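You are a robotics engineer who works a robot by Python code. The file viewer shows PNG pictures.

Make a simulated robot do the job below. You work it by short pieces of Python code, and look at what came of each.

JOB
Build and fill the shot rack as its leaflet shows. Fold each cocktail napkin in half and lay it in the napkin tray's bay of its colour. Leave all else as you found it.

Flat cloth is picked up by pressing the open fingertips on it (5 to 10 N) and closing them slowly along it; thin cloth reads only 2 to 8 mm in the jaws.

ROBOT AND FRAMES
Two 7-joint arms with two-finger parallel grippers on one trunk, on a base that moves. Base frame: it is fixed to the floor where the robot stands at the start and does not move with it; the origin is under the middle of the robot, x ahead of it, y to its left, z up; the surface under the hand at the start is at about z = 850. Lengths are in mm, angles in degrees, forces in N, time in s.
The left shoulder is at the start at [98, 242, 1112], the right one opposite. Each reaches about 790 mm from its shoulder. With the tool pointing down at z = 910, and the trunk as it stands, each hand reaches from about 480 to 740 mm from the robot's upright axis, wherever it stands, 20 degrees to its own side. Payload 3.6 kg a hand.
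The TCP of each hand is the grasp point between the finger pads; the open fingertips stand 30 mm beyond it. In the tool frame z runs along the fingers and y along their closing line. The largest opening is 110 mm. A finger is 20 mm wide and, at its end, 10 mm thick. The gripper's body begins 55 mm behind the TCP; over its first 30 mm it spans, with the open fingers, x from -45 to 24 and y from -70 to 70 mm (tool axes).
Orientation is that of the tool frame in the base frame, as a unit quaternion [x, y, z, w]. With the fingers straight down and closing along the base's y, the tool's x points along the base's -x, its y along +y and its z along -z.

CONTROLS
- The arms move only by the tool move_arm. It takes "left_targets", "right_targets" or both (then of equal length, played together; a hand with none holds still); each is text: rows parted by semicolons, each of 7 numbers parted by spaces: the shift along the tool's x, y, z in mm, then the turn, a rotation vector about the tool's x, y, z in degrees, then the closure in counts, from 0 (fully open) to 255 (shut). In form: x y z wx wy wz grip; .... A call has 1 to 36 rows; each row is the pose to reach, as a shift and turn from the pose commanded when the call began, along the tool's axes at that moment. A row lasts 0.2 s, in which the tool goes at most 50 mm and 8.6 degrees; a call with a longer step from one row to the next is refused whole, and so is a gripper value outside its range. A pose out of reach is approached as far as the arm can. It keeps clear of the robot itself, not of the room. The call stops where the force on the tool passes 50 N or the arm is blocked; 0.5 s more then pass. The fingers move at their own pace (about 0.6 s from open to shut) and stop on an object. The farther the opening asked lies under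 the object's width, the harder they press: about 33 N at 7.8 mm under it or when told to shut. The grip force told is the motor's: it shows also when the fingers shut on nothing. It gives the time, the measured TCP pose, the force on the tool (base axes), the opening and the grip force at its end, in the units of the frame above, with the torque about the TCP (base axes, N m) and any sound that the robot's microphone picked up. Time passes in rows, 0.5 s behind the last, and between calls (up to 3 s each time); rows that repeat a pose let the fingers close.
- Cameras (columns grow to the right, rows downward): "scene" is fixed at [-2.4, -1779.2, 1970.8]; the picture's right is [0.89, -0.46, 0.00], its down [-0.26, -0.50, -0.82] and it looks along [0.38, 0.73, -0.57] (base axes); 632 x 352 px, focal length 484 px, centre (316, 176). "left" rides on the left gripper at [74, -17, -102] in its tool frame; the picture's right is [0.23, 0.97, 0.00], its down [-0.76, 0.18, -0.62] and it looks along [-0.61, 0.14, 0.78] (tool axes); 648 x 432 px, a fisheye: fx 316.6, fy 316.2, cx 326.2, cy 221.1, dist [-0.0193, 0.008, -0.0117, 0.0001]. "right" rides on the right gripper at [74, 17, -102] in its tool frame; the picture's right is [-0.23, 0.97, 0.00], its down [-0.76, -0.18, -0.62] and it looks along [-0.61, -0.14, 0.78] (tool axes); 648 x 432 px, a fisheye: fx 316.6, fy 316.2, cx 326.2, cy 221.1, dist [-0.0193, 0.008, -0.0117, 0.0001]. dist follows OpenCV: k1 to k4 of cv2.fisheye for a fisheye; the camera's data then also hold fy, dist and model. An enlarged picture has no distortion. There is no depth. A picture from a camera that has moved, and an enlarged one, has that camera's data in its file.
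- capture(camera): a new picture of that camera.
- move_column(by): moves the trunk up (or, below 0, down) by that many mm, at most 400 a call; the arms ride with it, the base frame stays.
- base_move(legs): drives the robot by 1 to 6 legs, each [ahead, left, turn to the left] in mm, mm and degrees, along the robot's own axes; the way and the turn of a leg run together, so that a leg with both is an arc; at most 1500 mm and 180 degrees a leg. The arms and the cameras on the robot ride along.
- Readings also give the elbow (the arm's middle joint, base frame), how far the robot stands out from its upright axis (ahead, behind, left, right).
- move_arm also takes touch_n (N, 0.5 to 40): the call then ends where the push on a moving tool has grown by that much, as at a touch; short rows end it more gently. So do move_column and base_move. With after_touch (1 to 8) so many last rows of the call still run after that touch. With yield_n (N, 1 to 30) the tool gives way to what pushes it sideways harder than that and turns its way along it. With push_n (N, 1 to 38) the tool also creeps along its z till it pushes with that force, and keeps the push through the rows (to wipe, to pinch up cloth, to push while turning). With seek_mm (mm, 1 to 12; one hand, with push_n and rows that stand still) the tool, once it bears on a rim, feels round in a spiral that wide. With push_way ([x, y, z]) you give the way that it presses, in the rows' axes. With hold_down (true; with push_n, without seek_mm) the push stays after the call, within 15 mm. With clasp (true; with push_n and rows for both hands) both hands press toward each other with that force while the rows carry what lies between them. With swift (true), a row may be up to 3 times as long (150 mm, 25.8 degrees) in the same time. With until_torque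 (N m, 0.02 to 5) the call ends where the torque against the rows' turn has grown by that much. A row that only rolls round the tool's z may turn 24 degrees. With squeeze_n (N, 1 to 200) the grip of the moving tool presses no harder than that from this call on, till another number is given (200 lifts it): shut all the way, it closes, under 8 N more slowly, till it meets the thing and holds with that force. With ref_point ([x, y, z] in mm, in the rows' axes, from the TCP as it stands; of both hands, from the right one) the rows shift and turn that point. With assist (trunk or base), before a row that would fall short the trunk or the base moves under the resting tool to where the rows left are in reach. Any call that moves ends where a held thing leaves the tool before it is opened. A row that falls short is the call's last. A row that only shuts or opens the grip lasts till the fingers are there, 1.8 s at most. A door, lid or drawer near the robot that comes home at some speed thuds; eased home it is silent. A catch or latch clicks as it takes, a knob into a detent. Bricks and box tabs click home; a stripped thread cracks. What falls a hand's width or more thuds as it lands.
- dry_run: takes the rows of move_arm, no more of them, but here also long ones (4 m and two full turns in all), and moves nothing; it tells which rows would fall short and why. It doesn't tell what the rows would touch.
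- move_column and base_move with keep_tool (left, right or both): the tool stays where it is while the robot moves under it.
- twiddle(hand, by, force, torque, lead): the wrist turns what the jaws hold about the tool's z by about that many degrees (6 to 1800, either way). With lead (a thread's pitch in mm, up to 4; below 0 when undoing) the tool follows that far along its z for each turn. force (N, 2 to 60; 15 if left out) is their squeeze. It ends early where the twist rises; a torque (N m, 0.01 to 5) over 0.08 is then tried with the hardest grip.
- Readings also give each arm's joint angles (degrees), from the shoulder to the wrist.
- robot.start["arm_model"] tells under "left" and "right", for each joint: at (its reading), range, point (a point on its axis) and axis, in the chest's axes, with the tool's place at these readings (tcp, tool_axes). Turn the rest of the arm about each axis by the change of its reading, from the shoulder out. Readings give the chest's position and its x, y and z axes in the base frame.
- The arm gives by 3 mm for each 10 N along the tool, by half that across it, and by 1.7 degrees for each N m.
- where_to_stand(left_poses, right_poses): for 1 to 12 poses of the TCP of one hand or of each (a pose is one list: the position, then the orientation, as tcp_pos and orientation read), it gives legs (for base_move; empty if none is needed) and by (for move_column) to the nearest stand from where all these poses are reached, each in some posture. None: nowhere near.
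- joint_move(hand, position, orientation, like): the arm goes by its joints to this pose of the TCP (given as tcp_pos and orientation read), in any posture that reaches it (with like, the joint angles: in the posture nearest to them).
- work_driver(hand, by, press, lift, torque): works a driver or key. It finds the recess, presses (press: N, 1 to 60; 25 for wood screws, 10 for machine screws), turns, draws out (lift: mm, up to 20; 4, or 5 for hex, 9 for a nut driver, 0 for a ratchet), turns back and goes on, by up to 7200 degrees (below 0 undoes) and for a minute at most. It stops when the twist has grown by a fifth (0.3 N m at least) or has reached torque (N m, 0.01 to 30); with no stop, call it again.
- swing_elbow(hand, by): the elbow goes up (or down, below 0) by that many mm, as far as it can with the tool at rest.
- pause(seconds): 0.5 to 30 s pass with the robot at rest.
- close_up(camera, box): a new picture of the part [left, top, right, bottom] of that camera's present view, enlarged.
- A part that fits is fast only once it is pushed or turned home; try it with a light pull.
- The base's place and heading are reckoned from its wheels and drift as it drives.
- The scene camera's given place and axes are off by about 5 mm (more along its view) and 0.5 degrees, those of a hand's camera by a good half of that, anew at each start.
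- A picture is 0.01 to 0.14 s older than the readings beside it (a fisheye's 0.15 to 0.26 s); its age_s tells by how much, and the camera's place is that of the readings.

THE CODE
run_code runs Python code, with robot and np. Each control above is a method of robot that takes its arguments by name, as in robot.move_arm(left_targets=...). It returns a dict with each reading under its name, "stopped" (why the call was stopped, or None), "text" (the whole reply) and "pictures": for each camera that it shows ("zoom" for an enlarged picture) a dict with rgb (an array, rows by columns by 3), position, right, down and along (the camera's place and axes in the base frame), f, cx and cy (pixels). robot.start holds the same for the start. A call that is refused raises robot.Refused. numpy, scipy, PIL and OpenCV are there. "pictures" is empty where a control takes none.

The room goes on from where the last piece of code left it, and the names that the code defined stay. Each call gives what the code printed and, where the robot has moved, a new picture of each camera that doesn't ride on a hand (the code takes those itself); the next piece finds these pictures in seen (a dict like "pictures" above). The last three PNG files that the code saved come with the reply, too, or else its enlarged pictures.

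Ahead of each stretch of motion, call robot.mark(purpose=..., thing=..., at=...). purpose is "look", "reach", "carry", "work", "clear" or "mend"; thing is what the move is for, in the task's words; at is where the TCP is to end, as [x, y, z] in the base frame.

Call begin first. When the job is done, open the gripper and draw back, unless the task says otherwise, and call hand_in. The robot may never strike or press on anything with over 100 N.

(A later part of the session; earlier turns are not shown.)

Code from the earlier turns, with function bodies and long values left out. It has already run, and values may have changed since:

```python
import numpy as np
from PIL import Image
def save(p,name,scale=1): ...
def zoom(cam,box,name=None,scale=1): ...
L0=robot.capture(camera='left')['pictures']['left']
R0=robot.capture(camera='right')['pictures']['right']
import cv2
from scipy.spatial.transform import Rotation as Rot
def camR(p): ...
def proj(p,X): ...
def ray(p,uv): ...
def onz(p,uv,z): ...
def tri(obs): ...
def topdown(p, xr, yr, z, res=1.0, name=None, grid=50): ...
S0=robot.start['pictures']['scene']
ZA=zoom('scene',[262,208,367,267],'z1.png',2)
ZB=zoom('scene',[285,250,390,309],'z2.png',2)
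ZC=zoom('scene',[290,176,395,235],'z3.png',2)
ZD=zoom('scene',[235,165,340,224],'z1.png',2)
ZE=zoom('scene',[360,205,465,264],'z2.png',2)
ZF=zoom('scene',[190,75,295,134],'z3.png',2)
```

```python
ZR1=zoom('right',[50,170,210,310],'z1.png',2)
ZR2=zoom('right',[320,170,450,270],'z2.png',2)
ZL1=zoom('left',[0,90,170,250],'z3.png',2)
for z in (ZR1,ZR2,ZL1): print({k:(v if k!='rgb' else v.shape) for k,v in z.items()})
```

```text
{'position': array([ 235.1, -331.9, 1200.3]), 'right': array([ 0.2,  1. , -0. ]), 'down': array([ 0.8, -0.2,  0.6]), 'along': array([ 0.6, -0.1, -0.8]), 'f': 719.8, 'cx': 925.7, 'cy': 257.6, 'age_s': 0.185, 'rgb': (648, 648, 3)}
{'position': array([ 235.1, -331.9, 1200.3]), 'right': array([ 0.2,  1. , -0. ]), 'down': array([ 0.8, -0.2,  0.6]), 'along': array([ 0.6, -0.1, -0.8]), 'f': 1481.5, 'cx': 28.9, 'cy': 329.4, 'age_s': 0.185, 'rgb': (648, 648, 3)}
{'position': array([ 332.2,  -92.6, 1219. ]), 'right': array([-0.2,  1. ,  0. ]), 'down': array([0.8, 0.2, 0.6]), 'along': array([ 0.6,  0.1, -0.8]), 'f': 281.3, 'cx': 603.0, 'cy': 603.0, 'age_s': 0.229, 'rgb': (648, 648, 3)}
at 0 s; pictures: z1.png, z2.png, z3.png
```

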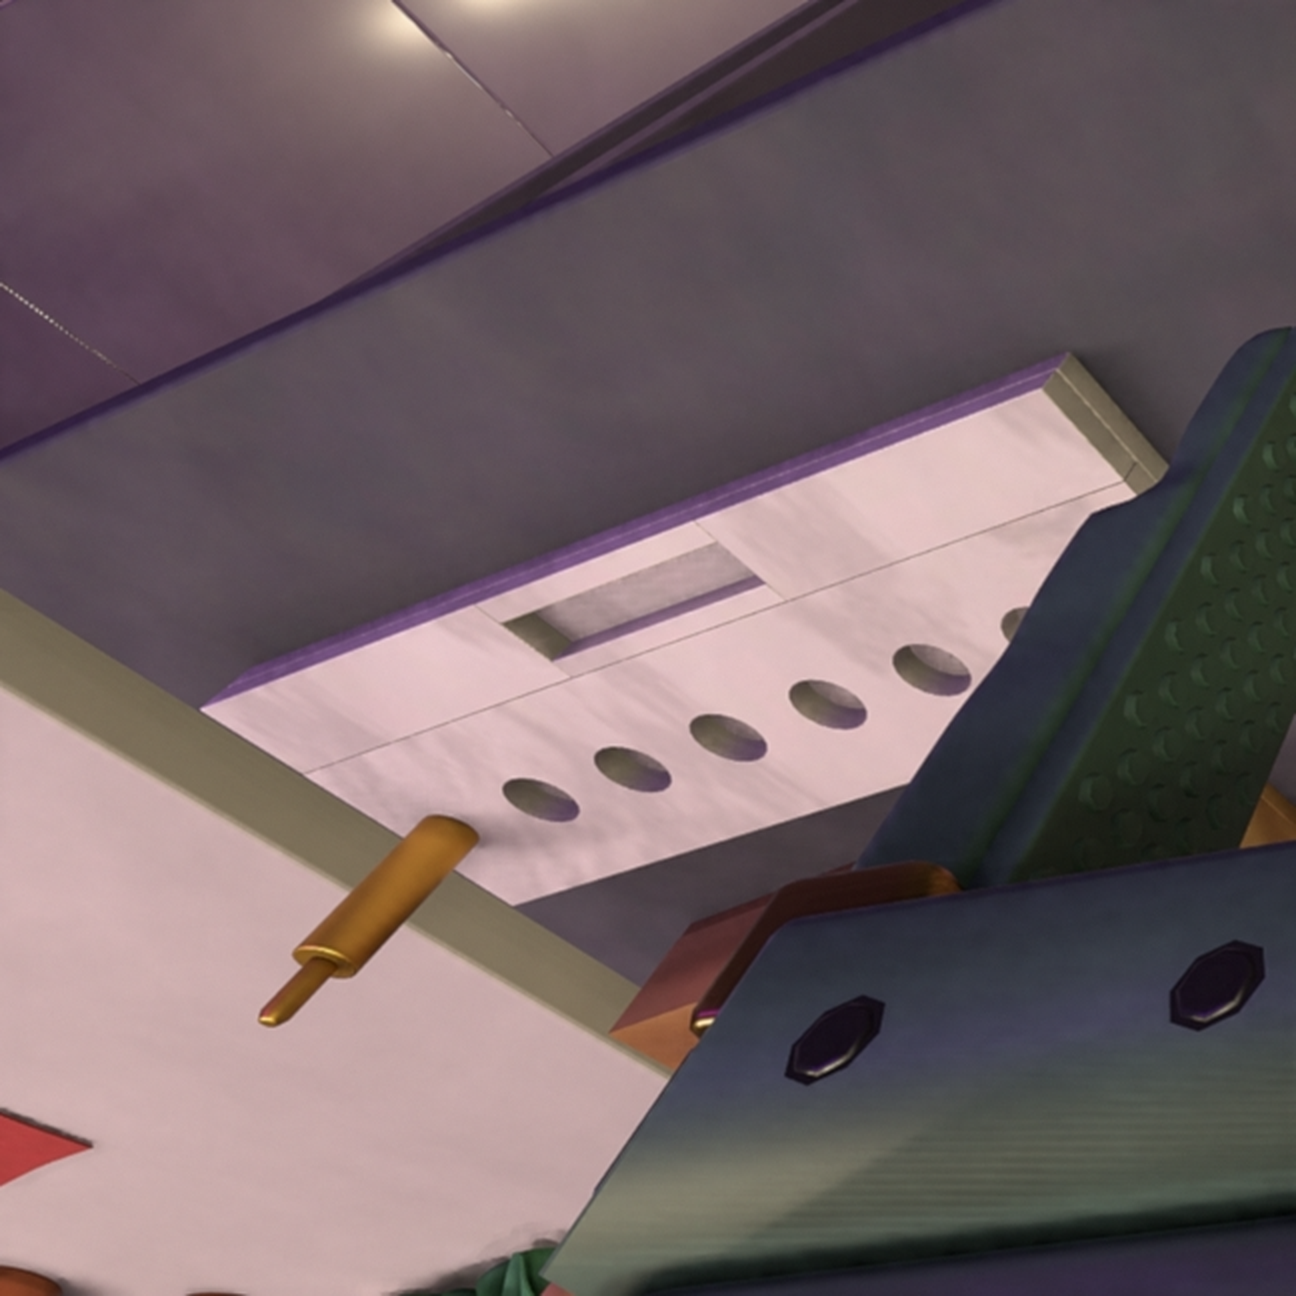

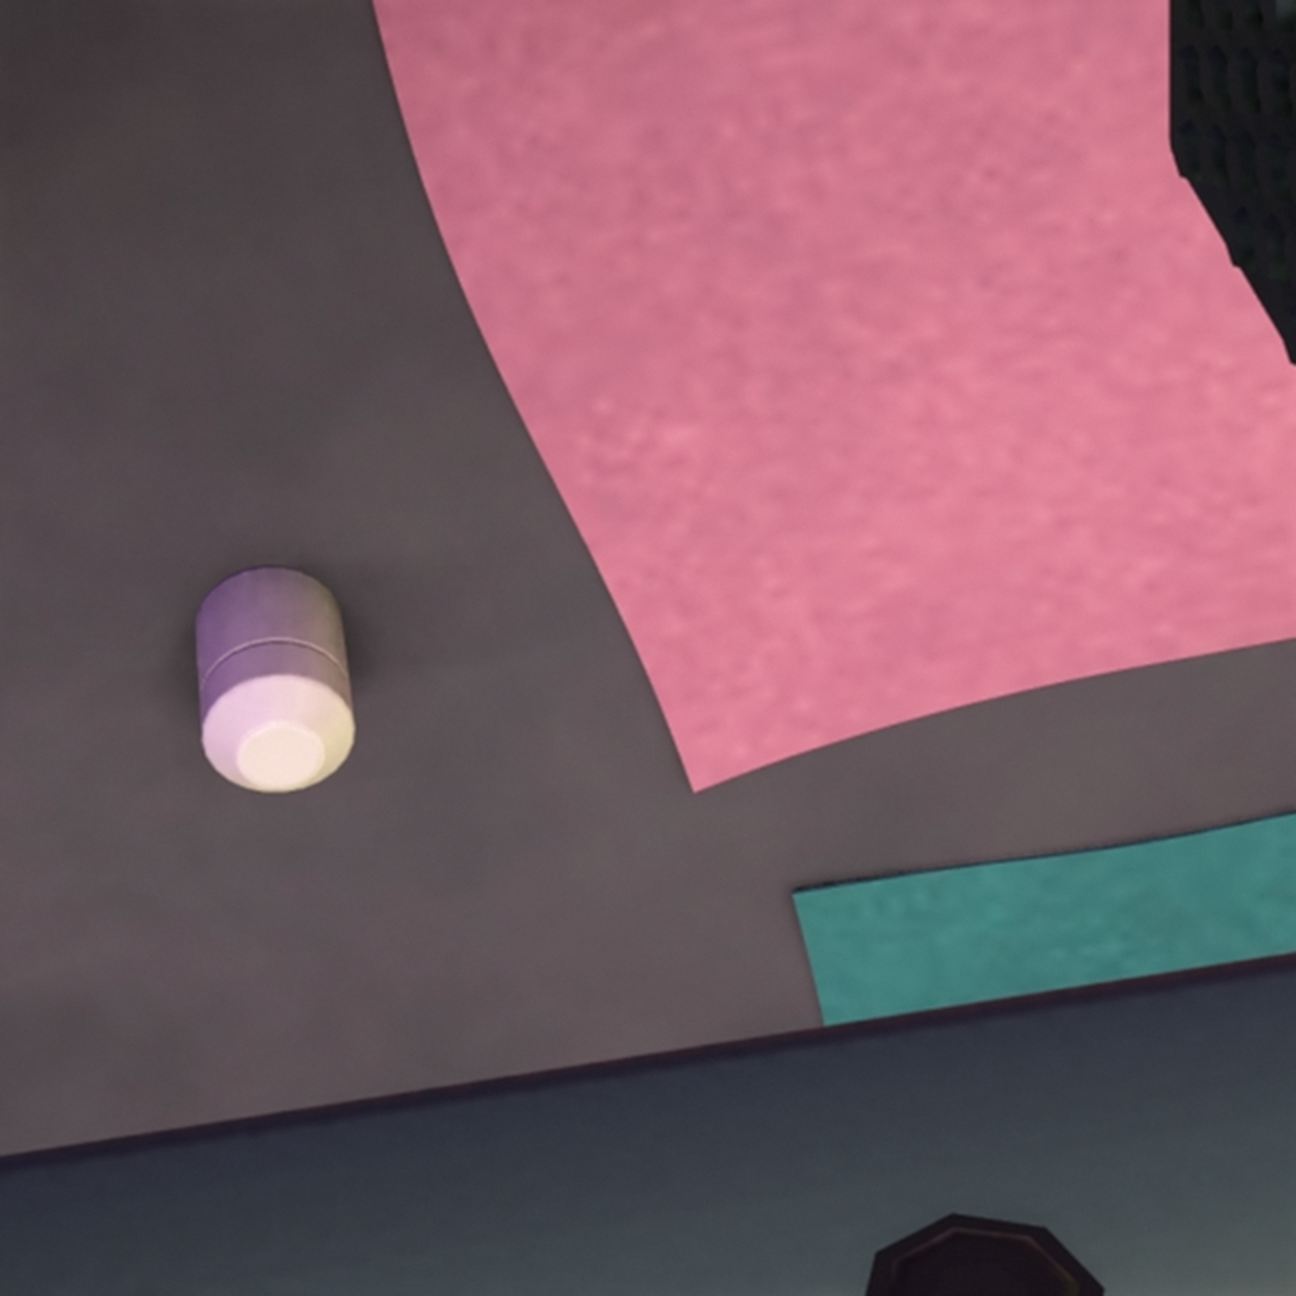

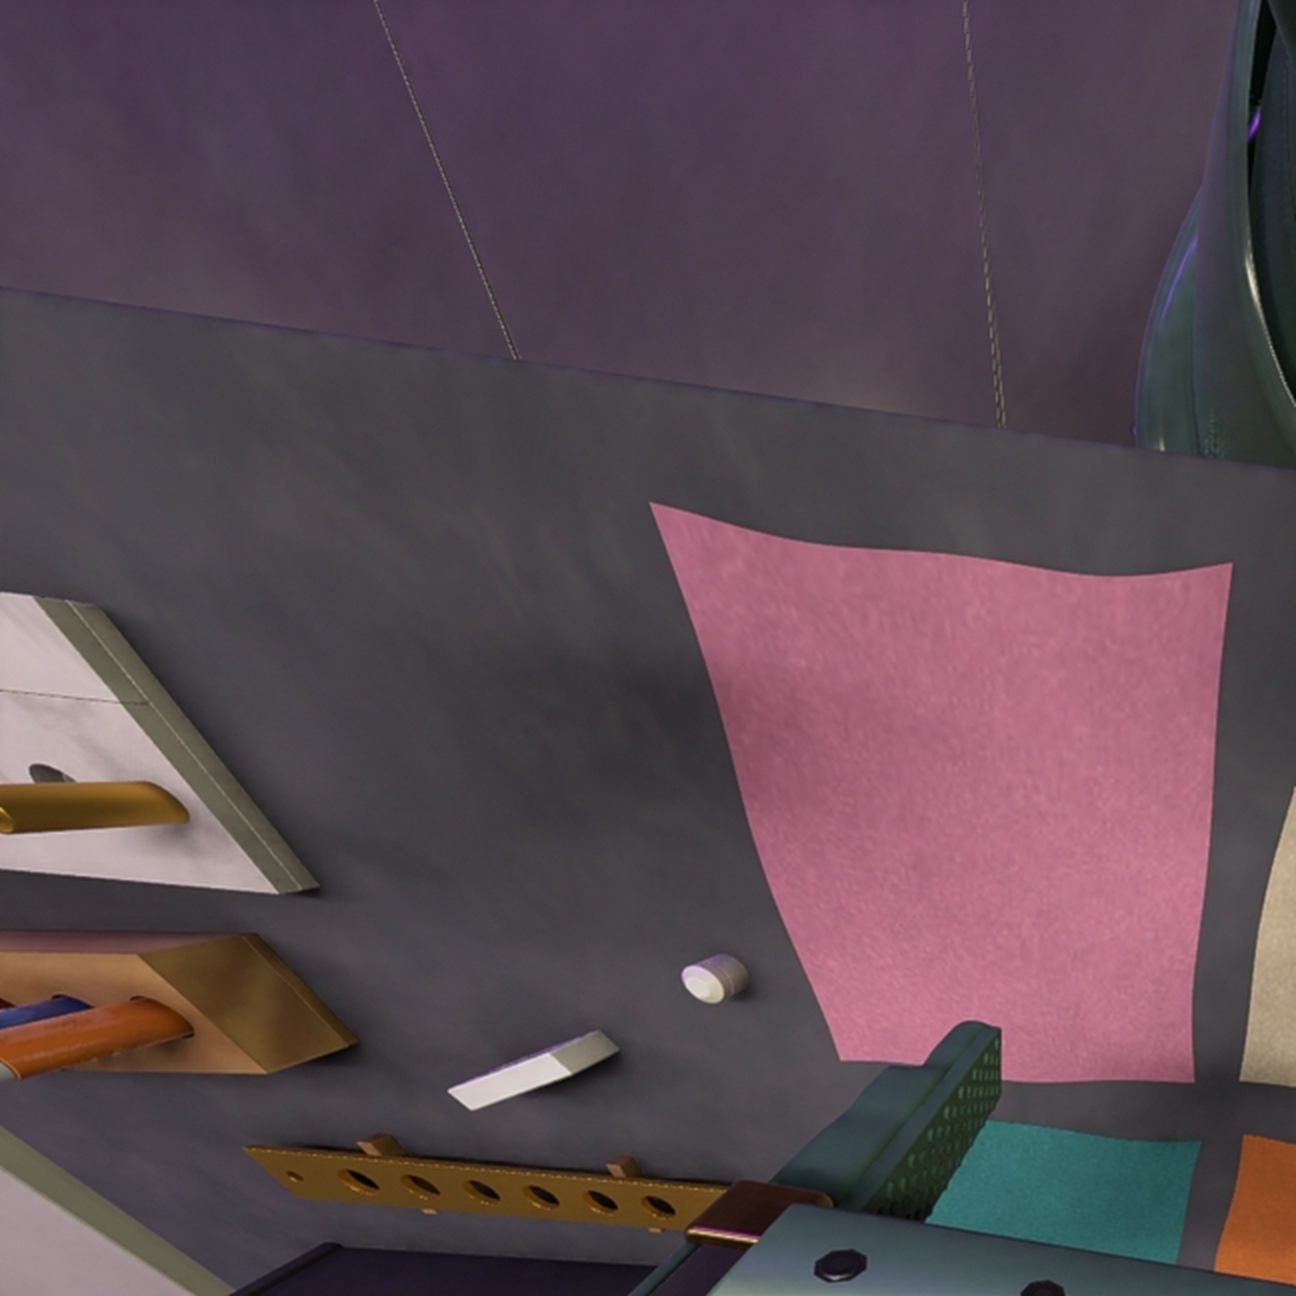

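```python
from scipy.optimize import least_squares
def px2(u,v): return np.array([(u+0.5)/2-0.5,(v+0.5)/2-0.5])
OBS=[]   # (pic, name, uv)
def reg(p,cam,stand=0):
    p['cam']=cam; p['stand']=stand; return p
def ob(p,d,s=2):
    for k,(u,v) in d.items(): OBS.append((p,k,np.array([(u+0.5)/s-0.5,(v+0.5)/s-0.5])))
for z in (ZA,ZB,ZC,ZD,ZE,ZF,S0): reg(z,'scene')
for z in (ZR1,ZR2,R0): reg(z,'right')
for z in (ZL1,L0): reg(z,'left')
ob(ZA,dict(bNL=(58,345),bFL=(396,189),tipL=(306,70),h1=(402,363),h2=(489.5,450),h3=(580,540),h4=(674,633),sNL=(331,593),sFL=(386,564)))
ob(ZB,dict(h5=(497.5,229.5),h6=(598.5,330),bNR=(514,624),bFR=(880,415),tipR=(714,218),sFR=(302,263),sNR=(245,293)))
ob(ZR1,dict(bNL=(1043,388),bNR=(200,709),bFR=(513,905),h2=(931.5,670),h3=(828,704.5),h4=(728,737.5),h5=(632.5,769),h6=(541,800),sNL=(717,540),sFL=(766,583),sFR=(553,661),sNR=(503,624),tipR=(268,1021)))
ob(ZR2,dict(cap1=(281,755),pinkFR=(694,792),tealNR=(793,891)))
ob(ZD,dict(cap1=(419,284),pinkFR=(484,223),tealNR=(540,181)))
ob(ZL1,dict(pinkNR=(650,502),pinkNL=(1232,563),pinkFR=(840,1060),pinkFL=(1194,1082),cap1=(697,987),bFL=(279,894),tealNL=(1201,1141),orNR=(1243,1135),crFR=(1240,1081),plR=(294,1176)))
ob(ZC,dict(plR=(984,604),plL=(386,92)))
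ob(R0,dict(pinkNR=(663,147),pinkNL=(1053,42),pinkFL=(1080,372),crFR=(1111,358),orNR=(1115,396),crNR=(1110,30),orNL=(1286,333),tealNL=(1084,417)))
ob(L0,dict(crNL=(1117,54),crFL=(1007,359),orNL=(1000,393)))
ob(ZF,dict(orNL=(396,634),orFL=(942,465)))
ZG=reg(zoom('scene',[160,135,265,194],'z1.png',2),'scene')
ZH=reg(zoom('scene',[185,155,290,214],'z2.png',2),'scene')
zoom('scene',[40,30,260,350],'z3.png',3)
```

```text
at 0 s; pictures: z1.png, z2.png, z3.png
```

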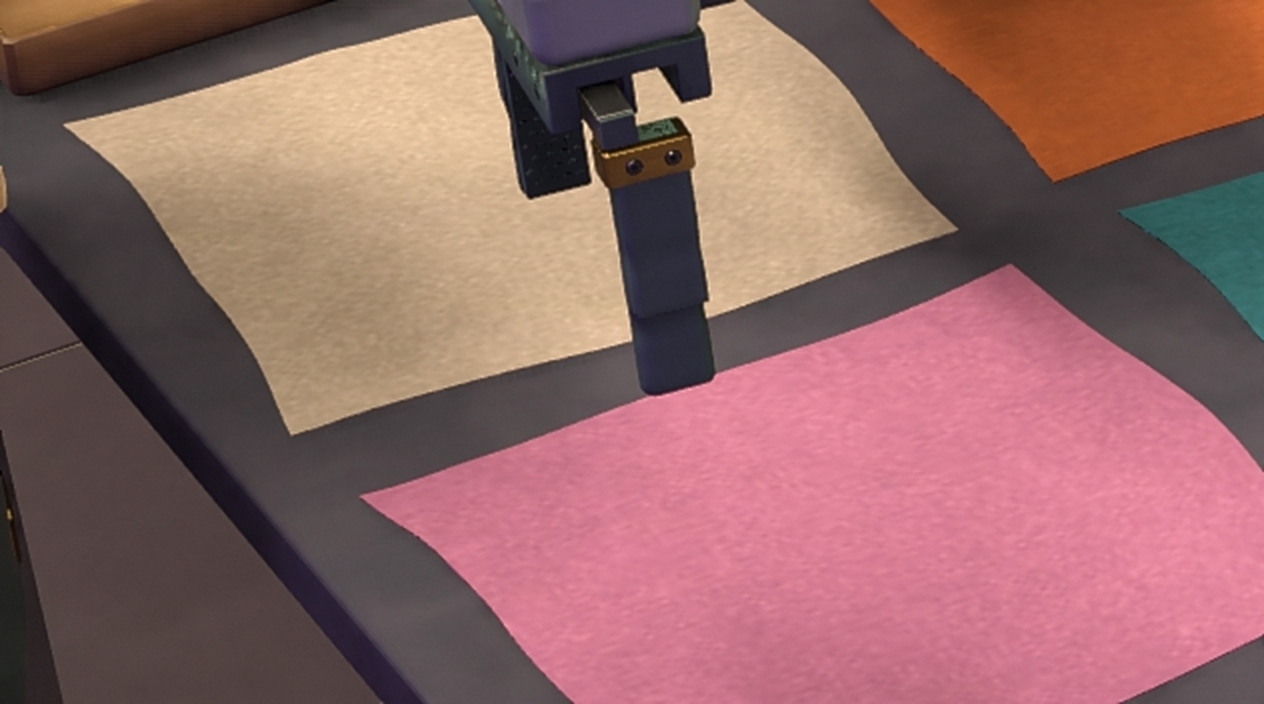

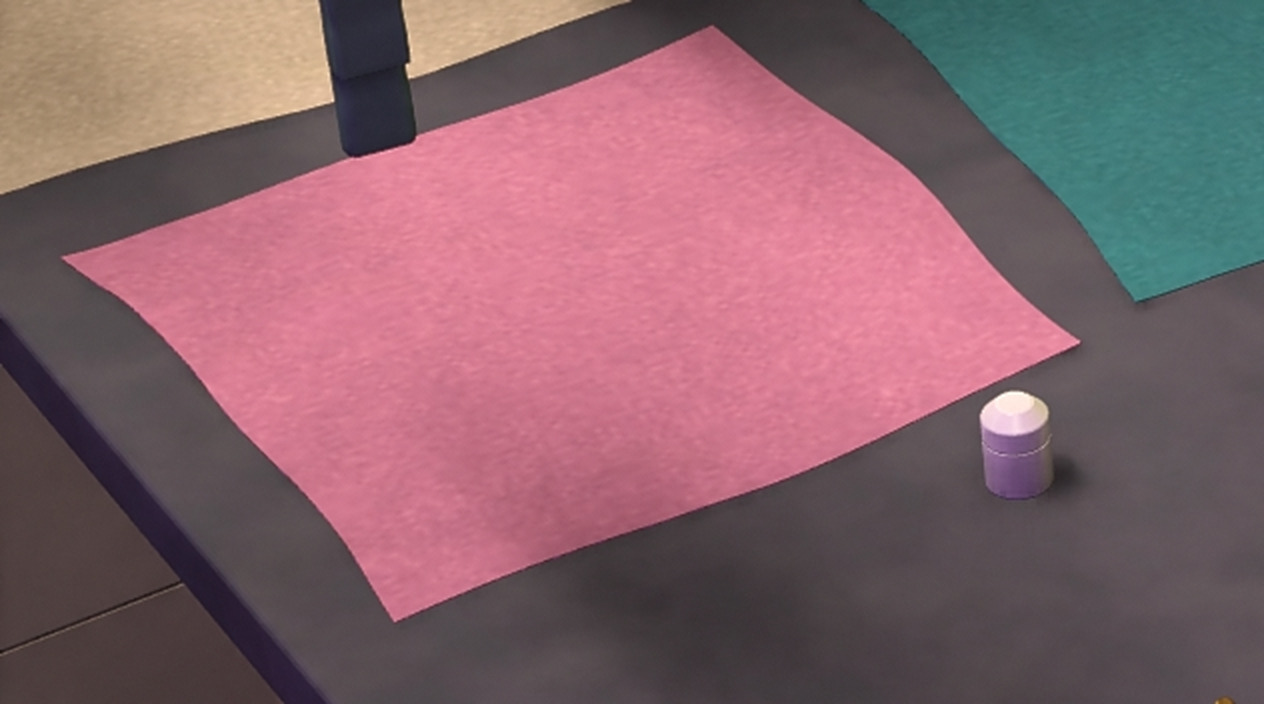

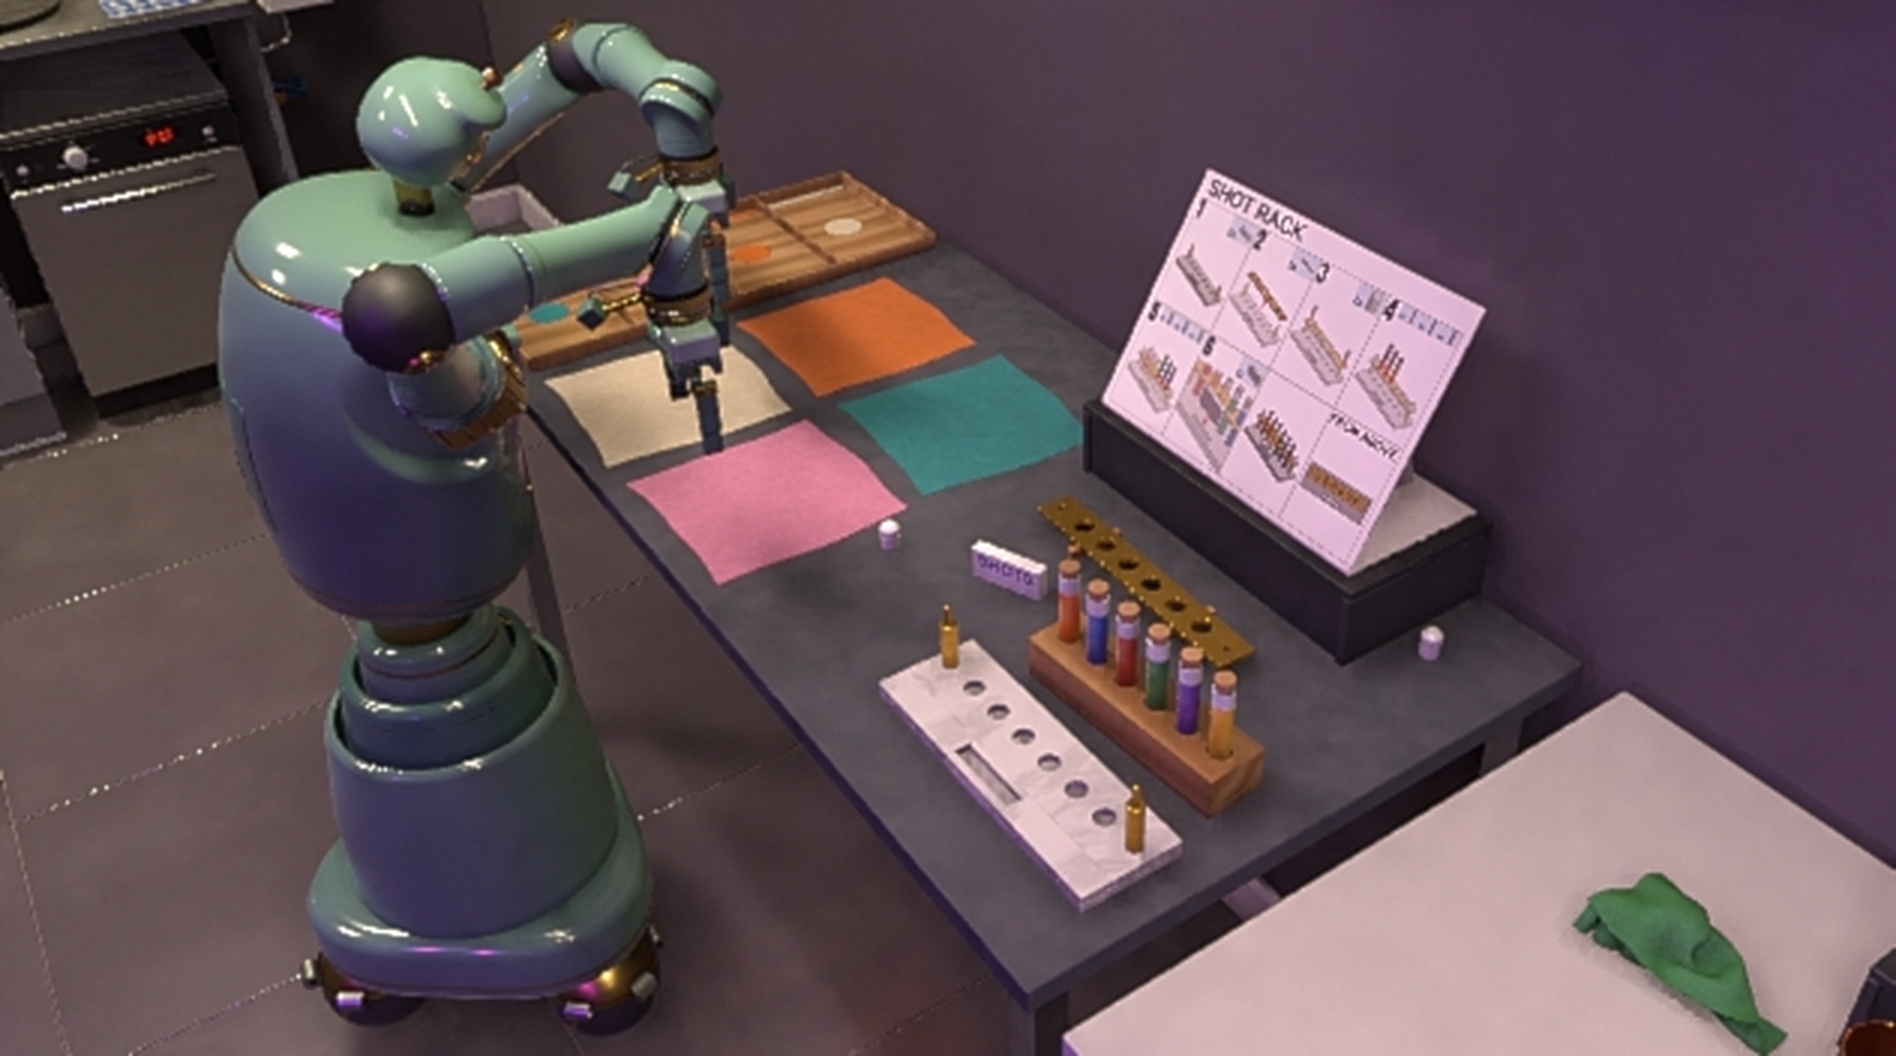

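```python
ob(ZG,dict(crNL=(64,125),crNR=(290,435),crFR=(959,229),orNR=(1055,182),tealNL=(1118,212),pinkFL=(1011,264),pinkNL=(360,496)))
ob(ZH,dict(pinkNR=(395,622)))
CAL={'scene':np.zeros(6),'left':np.zeros(6),'right':np.zeros(6)}
STAND={0:np.zeros(3)}; STAND_AT={0:np.zeros(2)}
PT={}
def corr(p,cal=None,stand=None,extra=None):
    cal=CAL if cal is None else cal; stand=STAND if stand is None else stand
    c=cal[p['cam']].copy()
    if extra is not None: c=c+extra
    R=camR(p); pos=np.asarray(p['position'],float)+c[:3]@R
    R=(R.T@Rot.from_rotvec(np.radians(c[3:])).as_matrix()).T
    if p['cam']!='scene':
        s=stand[p['stand']]; Q=Rot.from_euler('z',s[2],degrees=True).as_matrix(); a=np.r_[STAND_AT[p['stand']],0]
        pos=Q@(pos-a)+a+np.r_[s[:2],0]; R=R@Q.T
    q={k:v for k,v in p.items()}; q['position']=pos; q['right'],q['down'],q['along']=R; return q
ZGROUP={'nap':[k+c for k in ('pink','teal','or','cr') for c in ('NL','NR','FL','FR')],
        'base':['bNL','bFL','bNR','bFR','sNL','sFL','sFR','sNR']+['h%d'%i for i in range(1,7)],'tip':['tipL','tipR'],'pl':['plL','plR']}
EXTRA=[]  # functions (cal,stand,pt)->residuals
def BA(verbose=True):
    global CAL,STAND,PT
    names=sorted({n for p,n,uv in OBS}); 
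    grp={n:g for g,l in ZGROUP.items() for n in l}
    cnt={n:len({(p['cam'],tuple(np.round(p['position']))) for p,m,uv in OBS if m==n}) for n in names}
    names=[n for n in names if cnt[n]>1 or n in grp]
    for n in names:
        if n not in PT:
            o=[(corr(p),uv) for p,m,uv in OBS if m==n]
            PT[n]=tri(o)[0] if cnt[n]>1 else onz(o[0][0],o[0][1],870)
    st=[s for s in STAND if s!=0]
    pics={}; 
    for p,n,uv in OBS:
        if n in names: pics.setdefault(id(p),(p,[],[])); pics[id(p)][1].append(names.index(n)); pics[id(p)][2].append(uv)
    views=sorted({(p['cam'],)+tuple(np.round(p['position'],1)) for p,_,_ in pics.values() if p['cam']!='scene'})
    x0=np.r_[CAL['scene'],CAL['left'],CAL['right'],np.concatenate([STAND[s] for s in st]) if st else [],np.zeros(6*len(views)),np.concatenate([PT[n] for n in names])]
    def un(x):
        cal={'scene':x[:6],'left':x[6:12],'right':x[12:18]}; stand={0:np.zeros(3)}
        for i,s in enumerate(st): stand[s]=x[18+3*i:21+3*i]
        o=18+3*len(st); V=x[o:o+6*len(views)].reshape(-1,6)
        return cal,stand,V,x[o+6*len(views):].reshape(-1,3)
    def res(x,det=False):
        cal,stand,V,P=un(x); r=[]; D=[]
        for p,idx,uv in pics.values():
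            e=None if p['cam']=='scene' else V[views.index((p['cam'],)+tuple(np.round(p['position'],1)))]
            d=proj(corr(p,cal,stand,e),P[idx])-np.array(uv); r.append((d/0.6).ravel())
            if det: D+=[(round(float(np.linalg.norm(dd)),1),p['cam'],names[i]) for dd,i in zip(d,idx)]
        r.append(cal['scene']/[5,5,10,.5,.5,.5]); r.append(cal['left']/[3,3,5,.3,.3,.3]); r.append(cal['right']/[3,3,5,.3,.3,.3])
        r.append((V/[.2,.2,.2,.04,.04,.04]).ravel())
        for s in st: r.append(stand[s]/[15,15,1.])
        for g,l in ZGROUP.items():
            z=np.array([P[names.index(n),2] for n in l if n in names])
            if len(z)>1: r.append((z-z.mean())/(0.7 if g=='nap' else 0.2))
        pt=dict(zip(names,P))
        for f in EXTRA: r.append(np.ravel(f(cal,stand,pt)))
        return D if det else np.concatenate(r)
    s=least_squares(res,x0,loss='soft_l1',f_scale=2,x_scale='jac',max_nfev=40)
    cal,stand,V,P=un(s.x); CAL=cal; STAND=stand; PT.update(dict(zip(names,P)))
    if verbose:
        with np.printoptions(precision=2): print(CAL,STAND,'cost',round(s.cost,1))
        print(sorted(res(s.x,True),reverse=True)[:8])
    return s
s=BA()
for k,v in PT.items(): print(k,v)
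```

```text
{'scene': array([-0.28,  5.24,  4.6 , -0.19, -0.62,  0.25]), 'left': array([ 0.1 ,  1.24, -1.59,  0.08, -0.02, -0.03]), 'right': array([-0.51, -2.73, -1.06,  0.11,  0.02, -0.04])} {0: array([0., 0., 0.])} cost 15.1
[(1.3, 'right', 'orNR'), (0.7, 'scene', 'sNR'), (0.7, 'right', 'sNR'), (0.6, 'scene', 'tealNR'), (0.6, 'scene', 'pinkFR'), (0.6, 'scene', 'bNL'), (0.6, 'right', 'sNL'), (0.5, 'right', 'orNL')]
bFL [ 509.2 -583.7  865.9]
bFR [ 560.  -928.9  865.9]
bNL [ 395.7 -600.7  865.8]
bNR [ 446.4 -945.9  865.9]
cap1 [ 506.  -363.6  876.5]
crFL [478.4 220.3 847.4]
crFR [502.7 -27.5 847.1]
crNL [228.  199.8 847.5]
crNR [251.  -47.7 847.4]
h1 [ 478.8 -653.2  865.9]
h2 [ 485.1 -697.2  866. ]
h3 [ 491.6 -740.6  866. ]
h4 [ 498.  -784.1  866. ]
h5 [ 504.5 -827.7  865.9]
h6 [ 510.9 -871.   866. ]
orFL [757.3 265.6 847.4]
orNL [508.7 232.  847.6]
orNR [545.1 -13.  847.1]
pinkFL [511.1 -59.2 847.2]
pinkFR [ 552.2 -304.6  847.9]
pinkNL [262.8 -97.1 847.9]
pinkNR [ 303.3 -343.   847.2]
plL [ 705.  -413.3  865.5]
plR [ 740.6 -720.9  865.5]
sFL [ 440.9 -724.5  865.9]
sFR [ 454.1 -814.5  865.9]
sNL [ 423.  -727.5  865.8]
sNR [ 436.5 -817.1  865.9]
tealNL [558.4 -43.6 847.1]
tealNR [ 577.8 -291.   847.4]
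tipL [ 472.7 -608.9  942.6]
tipR [ 517.7 -915.   942.6]
at 0 s; pictures: none, as the robot has not moved
```

```python
def Z(p,u,v,z): return onz(corr(p),px2(u,v),z)
def height(p,u,v,xy):
    q=corr(p); d=ray(q,px2(u,v)); o=q['position']; t=np.dot(np.array(xy[:2])-o[:2],d[:2])/np.dot(d[:2],d[:2]); X=o+t*d; return X[2],np.linalg.norm(X[:2]-xy[:2])
def width(p,du,X):
    q=corr(p); return du/2*np.dot(X-q['position'],q['along'])/q['f']
ZT=847
print('base bottom NR',height(ZB,518,675,PT['bNR']),'seam',height(ZB,516,650,PT['bNR']))
print('post shoulder',height(ZB,712,284,PT['tipR']),'d post',width(ZB,71,PT['tipR']),'pin',width(ZB,32,PT['tipR']),'hole',width(ZB,91,PT['h6']))
print('plate corners',[Z(ZC,*c,865.5) for c in [(296,95),(416,46),(1085,608),(955,668)]],'small hole',width(ZC,32,PT['plR']),'big',width(ZC,81,PT['plR']))
print('plate thick',height(ZC,955,683,Z(ZC,955,668,865.5)))
print('cap2',Z(ZE,890,192,876.5),'d',width(ZE,78,Z(ZE,890,192,876.5)))
print('box corner',Z(ZE,563,324,ZT),'box back',Z(ZE,1063,62,ZT),'box left',Z(ZD,1135,100,ZT), 'top',height(ZE,597,58,Z(ZE,563,324,ZT)))
print('table right edge',Z(ZE,780,702,ZT),Z(ZE,1262,416,ZT))
print('table front edge',Z(ZH,0,318,ZT),Z(ZH,330,703,ZT),Z(ZB,0,585,ZT),Z(ZB,100,702,ZT))
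b=Z(ZB,979,338,ZT); print('block NR',b,height(ZB,986,205,b))
zb=height(ZB,986,205,b)[0]
print('block',Z(ZB,1176,83,zb),Z(ZA,598,184,zb))
holes=[(ZA,747,178),(ZA,848,255),(ZA,953,335),(ZA,1060,417),(ZA,1173,504),(ZB,1015,94)]
HB=[Z(p,u,v,zb) for p,u,v in holes]; print(HB)
print('tube top',[height(ZC,u,v,h) for (u,v),h in zip([(414,303),(518,379),(626,458),(738,539),(854,623)],HB)],'glass top',height(ZC,626,490,HB[2]),'tube d',width(ZC,80,HB[2]+[0,0,70]),'cork',width(ZC,76,HB[2]+[0,0,80]),'block hole',width(ZA,88,HB[2]))
a=Z(ZC,305,430,ZT); print('sign',a,Z(ZC,67,336,ZT),Z(ZC,330,407,ZT),height(ZC,305,333,a))
zs=height(ZC,305,333,a)[0]; print([Z(ZC,*c,zs) for c in [(63,239),(91,214),(330,308),(305,333)]])
lf=[Z(S0,1336,604,953)]
```

```text
base bottom NR (np.float64(847.4310902131401), np.float64(1.019464273656942)) seam (np.float64(856.5272952587934), np.float64(0.4924812330609971))
post shoulder (np.float64(920.007955183987), np.float64(0.15572667477874963)) d post 17.31462827316695 pin 7.8037761231174985 hole 23.350528252749427
plate corners [array([ 678.2, -401.1,  865.5]), array([ 725.9, -394.6,  865.5]), array([ 765.6, -735.9,  865.5]), array([ 718.3, -740.8,  865.5])] small hole 9.293930511003369 big 23.525261605977278
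plate thick (np.float64(859.8460591114836), np.float64(0.2999495769140493))
cap2 [ 940.  -806.3  876.5] d 22.7105737852399
box corner [ 844.  -783.6  847. ] box back [1051.7 -755.   847. ] box left [ 778.7 -340.6  847. ] top (np.float64(945.7974675930296), np.float64(0.014699559514079792))
table right edge [ 805.4 -936.2  847. ] [ 996.7 -907.8  847. ]
table front edge [ 235.3 -121.2  847. ] [ 273.4 -372.2  847. ] [ 346.3 -861.7  847. ] [ 353.1 -906.5  847. ]
block NR [ 606.4 -903.4  847. ] (np.float64(895.3161366652371), np.float64(0.611648017157778))
block [ 673.3 -888.4  895.3] [ 547.6 -640.4  895.3]
[array([ 586.5, -657.8,  895.3]), array([ 596.1, -700.5,  895.3]), array([ 605.8, -743.3,  895.3]), array([ 615.2, -785.7,  895.3]), array([ 624.7, -828.9,  895.3]), array([ 633.8, -872.4,  895.3])]
tube top [(np.float64(987.8424304019333), np.float64(0.2892828091664761)), (np.float64(987.5053893764738), np.float64(0.18277089919634112)), (np.float64(987.1721018757896), np.float64(0.017913826147107723)), (np.float64(986.8830666705752), np.float64(0.33589502487068756)), (np.float64(987.2309097498747), np.float64(0.015297353108536114))] glass top (np.float64(976.1513220210666), np.float64(0.2473475002040029)) tube d 21.53158299096556 cork 20.38015237931847 block hole 24.29143208812617
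sign [ 612.3 -537.2  847. ] [ 567.2 -460.7  847. ] [ 624.3 -530.7  847. ] (np.float64(884.74794813073), np.float64(0.406742009647548))
[array([ 567.5, -460.2,  884.7]), array([ 580.7, -452.5,  884.7]), array([ 625.1, -529.9,  884.7]), array([ 612.7, -537.4,  884.7])]
at 0 s; pictures: none, as the robot has not moved
```

```python
TH=8.4
def T2B(u,v,z=None):
    c,s=np.cos(np.radians(TH)),np.sin(np.radians(TH)); r=[u*c-v*s,u*s+v*c]
    return np.array(r if z is None else r+[z])
def B2T(X):
    c,s=np.cos(np.radians(TH)),np.sin(np.radians(TH)); X=np.asarray(X,float)
    return np.r_[X[0]*c+X[1]*s,-X[0]*s+X[1]*c,X[2:]]
RD=Rot.from_quat([0,1,0,0])
def ori(yaw,tilt=0,roll=0):
    # yaw: base azimuth toward which the camera looks (0 = standard); tilt>0: fingertips lean toward that azimuth
    return Rot.from_euler('z',yaw,degrees=True)*Rot.from_euler('y',-tilt,degrees=True)*Rot.from_euler('x',roll,degrees=True)*RD
def pose(p,R): return [float(x) for x in list(p)+list(R.as_quat())]
print(ori(0,30).as_matrix().round(2).tolist())
def wts(**k):
    r=robot.where_to_stand(**k); print(r['text']); return r
for yw in (90,-90):
    print('yaw',yw)
    wts(right_poses=[pose([723,-567,881],ori(6.6+yw)),pose([495,-762,940],ori(8.4+yw)),pose([495,-762,1040],ori(8.4+yw)),pose([479,-653,1100],ori(8.4+yw)),pose([479,-653,965],ori(8.4+yw)),pose([634,-872,1100],ori(8.4+yw)),pose([511,-871,965],ori(8.4+yw))])
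for o in (ori(45,45),ori(45+180,-45),ori(45,30),ori(98.4,20),ori(8.4,45)):
    wts(right_poses=[pose([940,-806,875],o)])
```

```text
[[-0.87, 0.0, 0.5], [0.0, 1.0, 0.0], [-0.5, 0.0, -0.87]]
yaw 90
legs: [[150.0, -300.0, 0.0], [0.0, 0.0, 15.0]]
by: 100.0
yaw -90
legs: [[150.0, -300.0, 0.0], [0.0, 0.0, 15.0]]
by: 100.0
legs: [[225.0, -675.0, 0.0], [0.0, 0.0, 30.0]]
by: 100.0
legs: [[225.0, -675.0, 0.0], [0.0, 0.0, 30.0]]
by: 100.0
legs: [[225.0, -675.0, 0.0], [0.0, 0.0, 30.0]]
by: 100.0
legs: [[225.0, -675.0, 0.0], [0.0, 0.0, 30.0]]
by: 100.0
legs: [[225.0, -675.0, 0.0], [0.0, 0.0, 30.0]]
by: 100.0
at 0 s; pictures: scene
```

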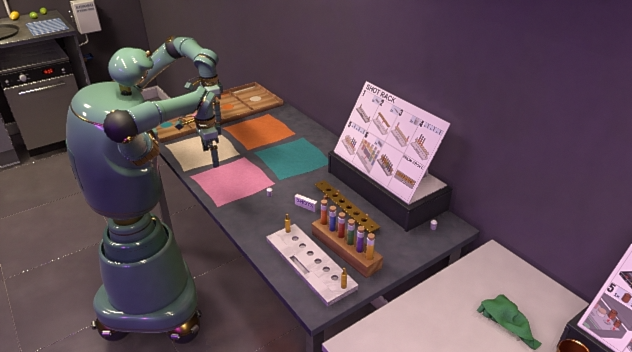

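```python
AM=robot.start['arm_model']
def fk_chest(h,q):
    m=AM[h]; R=np.eye(3); t=np.zeros(3); pts=[]; axs=[]
    for i in range(7):
        a=np.array(m['axis'][i]); a=a/np.linalg.norm(a); p=np.array(m['point'][i])
        pts.append(R@p+t); axs.append(R@a)
        Q=Rot.from_rotvec(a*np.radians(q[i]-m['at'][i])).as_matrix()
        t=R@(p-Q@p)+t; R=R@Q
    return R@np.array(m['tcp'])+t,R@np.array(m['tool_axes']).T,np.array(pts),np.array(axs)
def fk(h,q,ch):
    p,R,pts,axs=fk_chest(h,q); cp,cR=ch
    return cR@p+cp,cR@R,pts@cR.T+cp,axs@cR.T
def chest_of(r): return np.array(r['chest position'],float),np.array(r['chest axes'],float).T
CH0=chest_of(robot.start)
for h in ('left','right'):
    p,R,pts,_=fk(h,robot.start[h+'_joint angles'],CH0); print(p,robot.start[h+'_tcp_pos'],pts[3],robot.start[h+'_elbow'])
def ik(h,p,R,ch,q0,it=80,w=0.02):
    rg=np.array(AM[h]['range']); q=np.array(q0,float); Rm=R.as_matrix()
    for i in range(it):
        pp,RR,pts,axs=fk(h,q,ch)
        e=np.r_[p-pp,200*Rot.from_matrix(Rm@RR.T).as_rotvec()]
        if np.linalg.norm(e)<0.05: break
        J=np.r_[np.cross(axs,pp-pts).T,200*axs.T]
        free=np.ones(7,bool)
        for k in range(3):
            Jf=J*free; dq=Jf.T@np.linalg.solve(Jf@Jf.T+100*np.eye(6),e)
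            bad=((q<=rg[:,0]+1)&(dq<0))|((q>=rg[:,1]-1)&(dq>0))
            if not bad.any(): break
            free&=~bad
        dq=np.degrees(dq); dq*=min(1,15/max(abs(dq).max(),1e-9)); q=np.clip(q+dq,rg[:,0]+1,rg[:,1]-1)
    return q,np.linalg.norm(e)
def chest_at(u,v,hd,up=0,tilt=12.6):
    Q=Rot.from_euler('z',hd,degrees=True); Rr=(Q*Rot.from_euler('y',tilt,degrees=True)).as_matrix()
    return T2B(u,v,746.+up)+Rr@np.array([0,0,379.5]),Rr
print(chest_at(*B2T([-3.3,2.1]),0.1))
ST=dict(robot.start)
def cur(h): return np.array(ST[h+'_tcp_pos'],float),Rot.from_quat(ST[h+'_orientation'])
def rel(p0,R0,p,R,g): return ' '.join('%.2f'%x for x in np.r_[R0.inv().apply(np.asarray(p,float)-p0),np.degrees((R0.inv()*R).as_rotvec())])+' %d'%round(g)
def dry_from(h,poses,stand):
    # poses as seen from a future stand (u,v,heading): moved to the present one
    x,y,hd=ST['robot x, y, heading']; Q=Rot.from_euler('z',hd-stand[2],degrees=True); o=T2B(stand[0],stand[1],0)
    p0,R0=cur(h); rows=[rel(p0,R0,Q.apply(np.array(p,float)-o)+[x,y,0],Q*R,0) for p,R in poses]
    r=robot.dry_run(**{h+'_targets':'; '.join(rows)}); print(r['text']); return r
for stand in [(0,-620,8.4),(0,-500,8.4)]:
  for yw in (90,-90):
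    print(stand,yw)
    r=dry_from('right',[([600,-600,1100],ori(6.6+yw)),([723,-567,950],ori(6.6+yw)),([723,-567,881],ori(6.6+yw)),([723,-567,1030],ori(6.6+yw)),([495,-762,1030],ori(8.4+yw)),([495,-762,940],ori(8.4+yw)),([495,-762,1040],ori(8.4+yw))],stand)
print(r.keys())
```

```text
[ 405.1  -74.7 1118.6] [405.7, -75.5, 1118.9] [ 360.2  209.9 1281.3] [361.1, 210.3, 1280.2]
[ 307.4 -349.9 1098.7] [306.9, -350.5, 1097.8] [  45.4 -470.2 1319.1] [44.0, -472.4, 1320.8]
(array([  79.5,    2.2, 1116.4]), array([[ 1. , -0. ,  0.2],
       [ 0. ,  1. ,  0. ],
       [-0.2,  0. ,  1. ]]))
(0, -620, 8.4) 90
right hand would fall short: row 1, 2, 3, 4, 5 (row 1: the arm would meet the other arm; short by 128.0 mm and 32.0 degrees; another posture of the arm reaches the last pose; with assist the robot looks for a place from which the rows are in reach)
(0, -620, 8.4) -90
right hand would fall short: row 1, 2, 3, 4, 5 (row 1: the arm would meet the other arm; short by 132.0 mm and 34.0 degrees; another posture of the arm reaches the last pose; with assist the robot looks for a place from which the rows are in reach)
(0, -500, 8.4) 90
right hand would fall short: row 2, 3, 4, 5 (row 2: joint 1, 2 at its end (1 is at the shoulder); short by 118.0 mm and 0.0 degrees; another posture of the arm reaches the last pose; with assist the robot looks for a place from which the rows are in reach)
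(0, -500, 8.4) -90
right hand would fall short: row 1, 2, 3, 4, 5 (row 1: joint 2, 7 at its end (1 is at the shoulder); short by 6.0 mm and 2.0 degrees; another posture of the arm reaches the last pose; with assist the robot looks for a place from which the rows are in reach)
dict_keys(['stopped', 'text', 'right hand would fall short', 'pictures'])
at 0 s; pictures: scene
```

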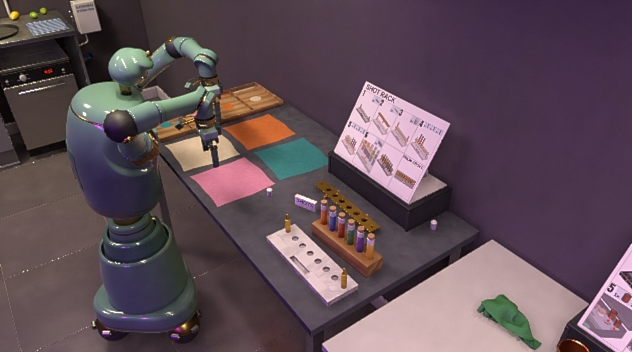

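```python
ZLb=reg(zoom('left',[200,0,450,120],'z1.png',1.5),'left')
ZRb=reg(zoom('right',[330,0,580,120],'z2.png',1.5),'right')
print(ZLb['f'],ZLb['cx'],ZLb['cy'])
Zs=reg(zoom('scene',[40,130,360,352]),'scene')
im=np.array(Image.fromarray(Zs['rgb']).resize((1264,704),Image.LANCZOS))
def draw(im,p,P,col=(0,255,0),s=2,closed=False):
    uv=(proj(corr(p),np.array(P,float))+0.5)*s-0.5
    cv2.polylines(im,[np.round(uv*16).astype(np.int32)],closed,col,1,cv2.LINE_AA,4)
a=np.linspace(0,2*np.pi,60)
for r_,z_,c in [(150,847,(0,255,0)),(200,847,(255,255,0)),(290,150,(255,0,0))]:
    draw(im,Zs,np.c_[r_*np.cos(a),r_*np.sin(a),np.full_like(a,z_)],c)
Image.fromarray(im).save('z3.png')
```

```text
623.0 327.5 714.5
at 0 s; pictures: z1.png, z2.png, z3.png
```

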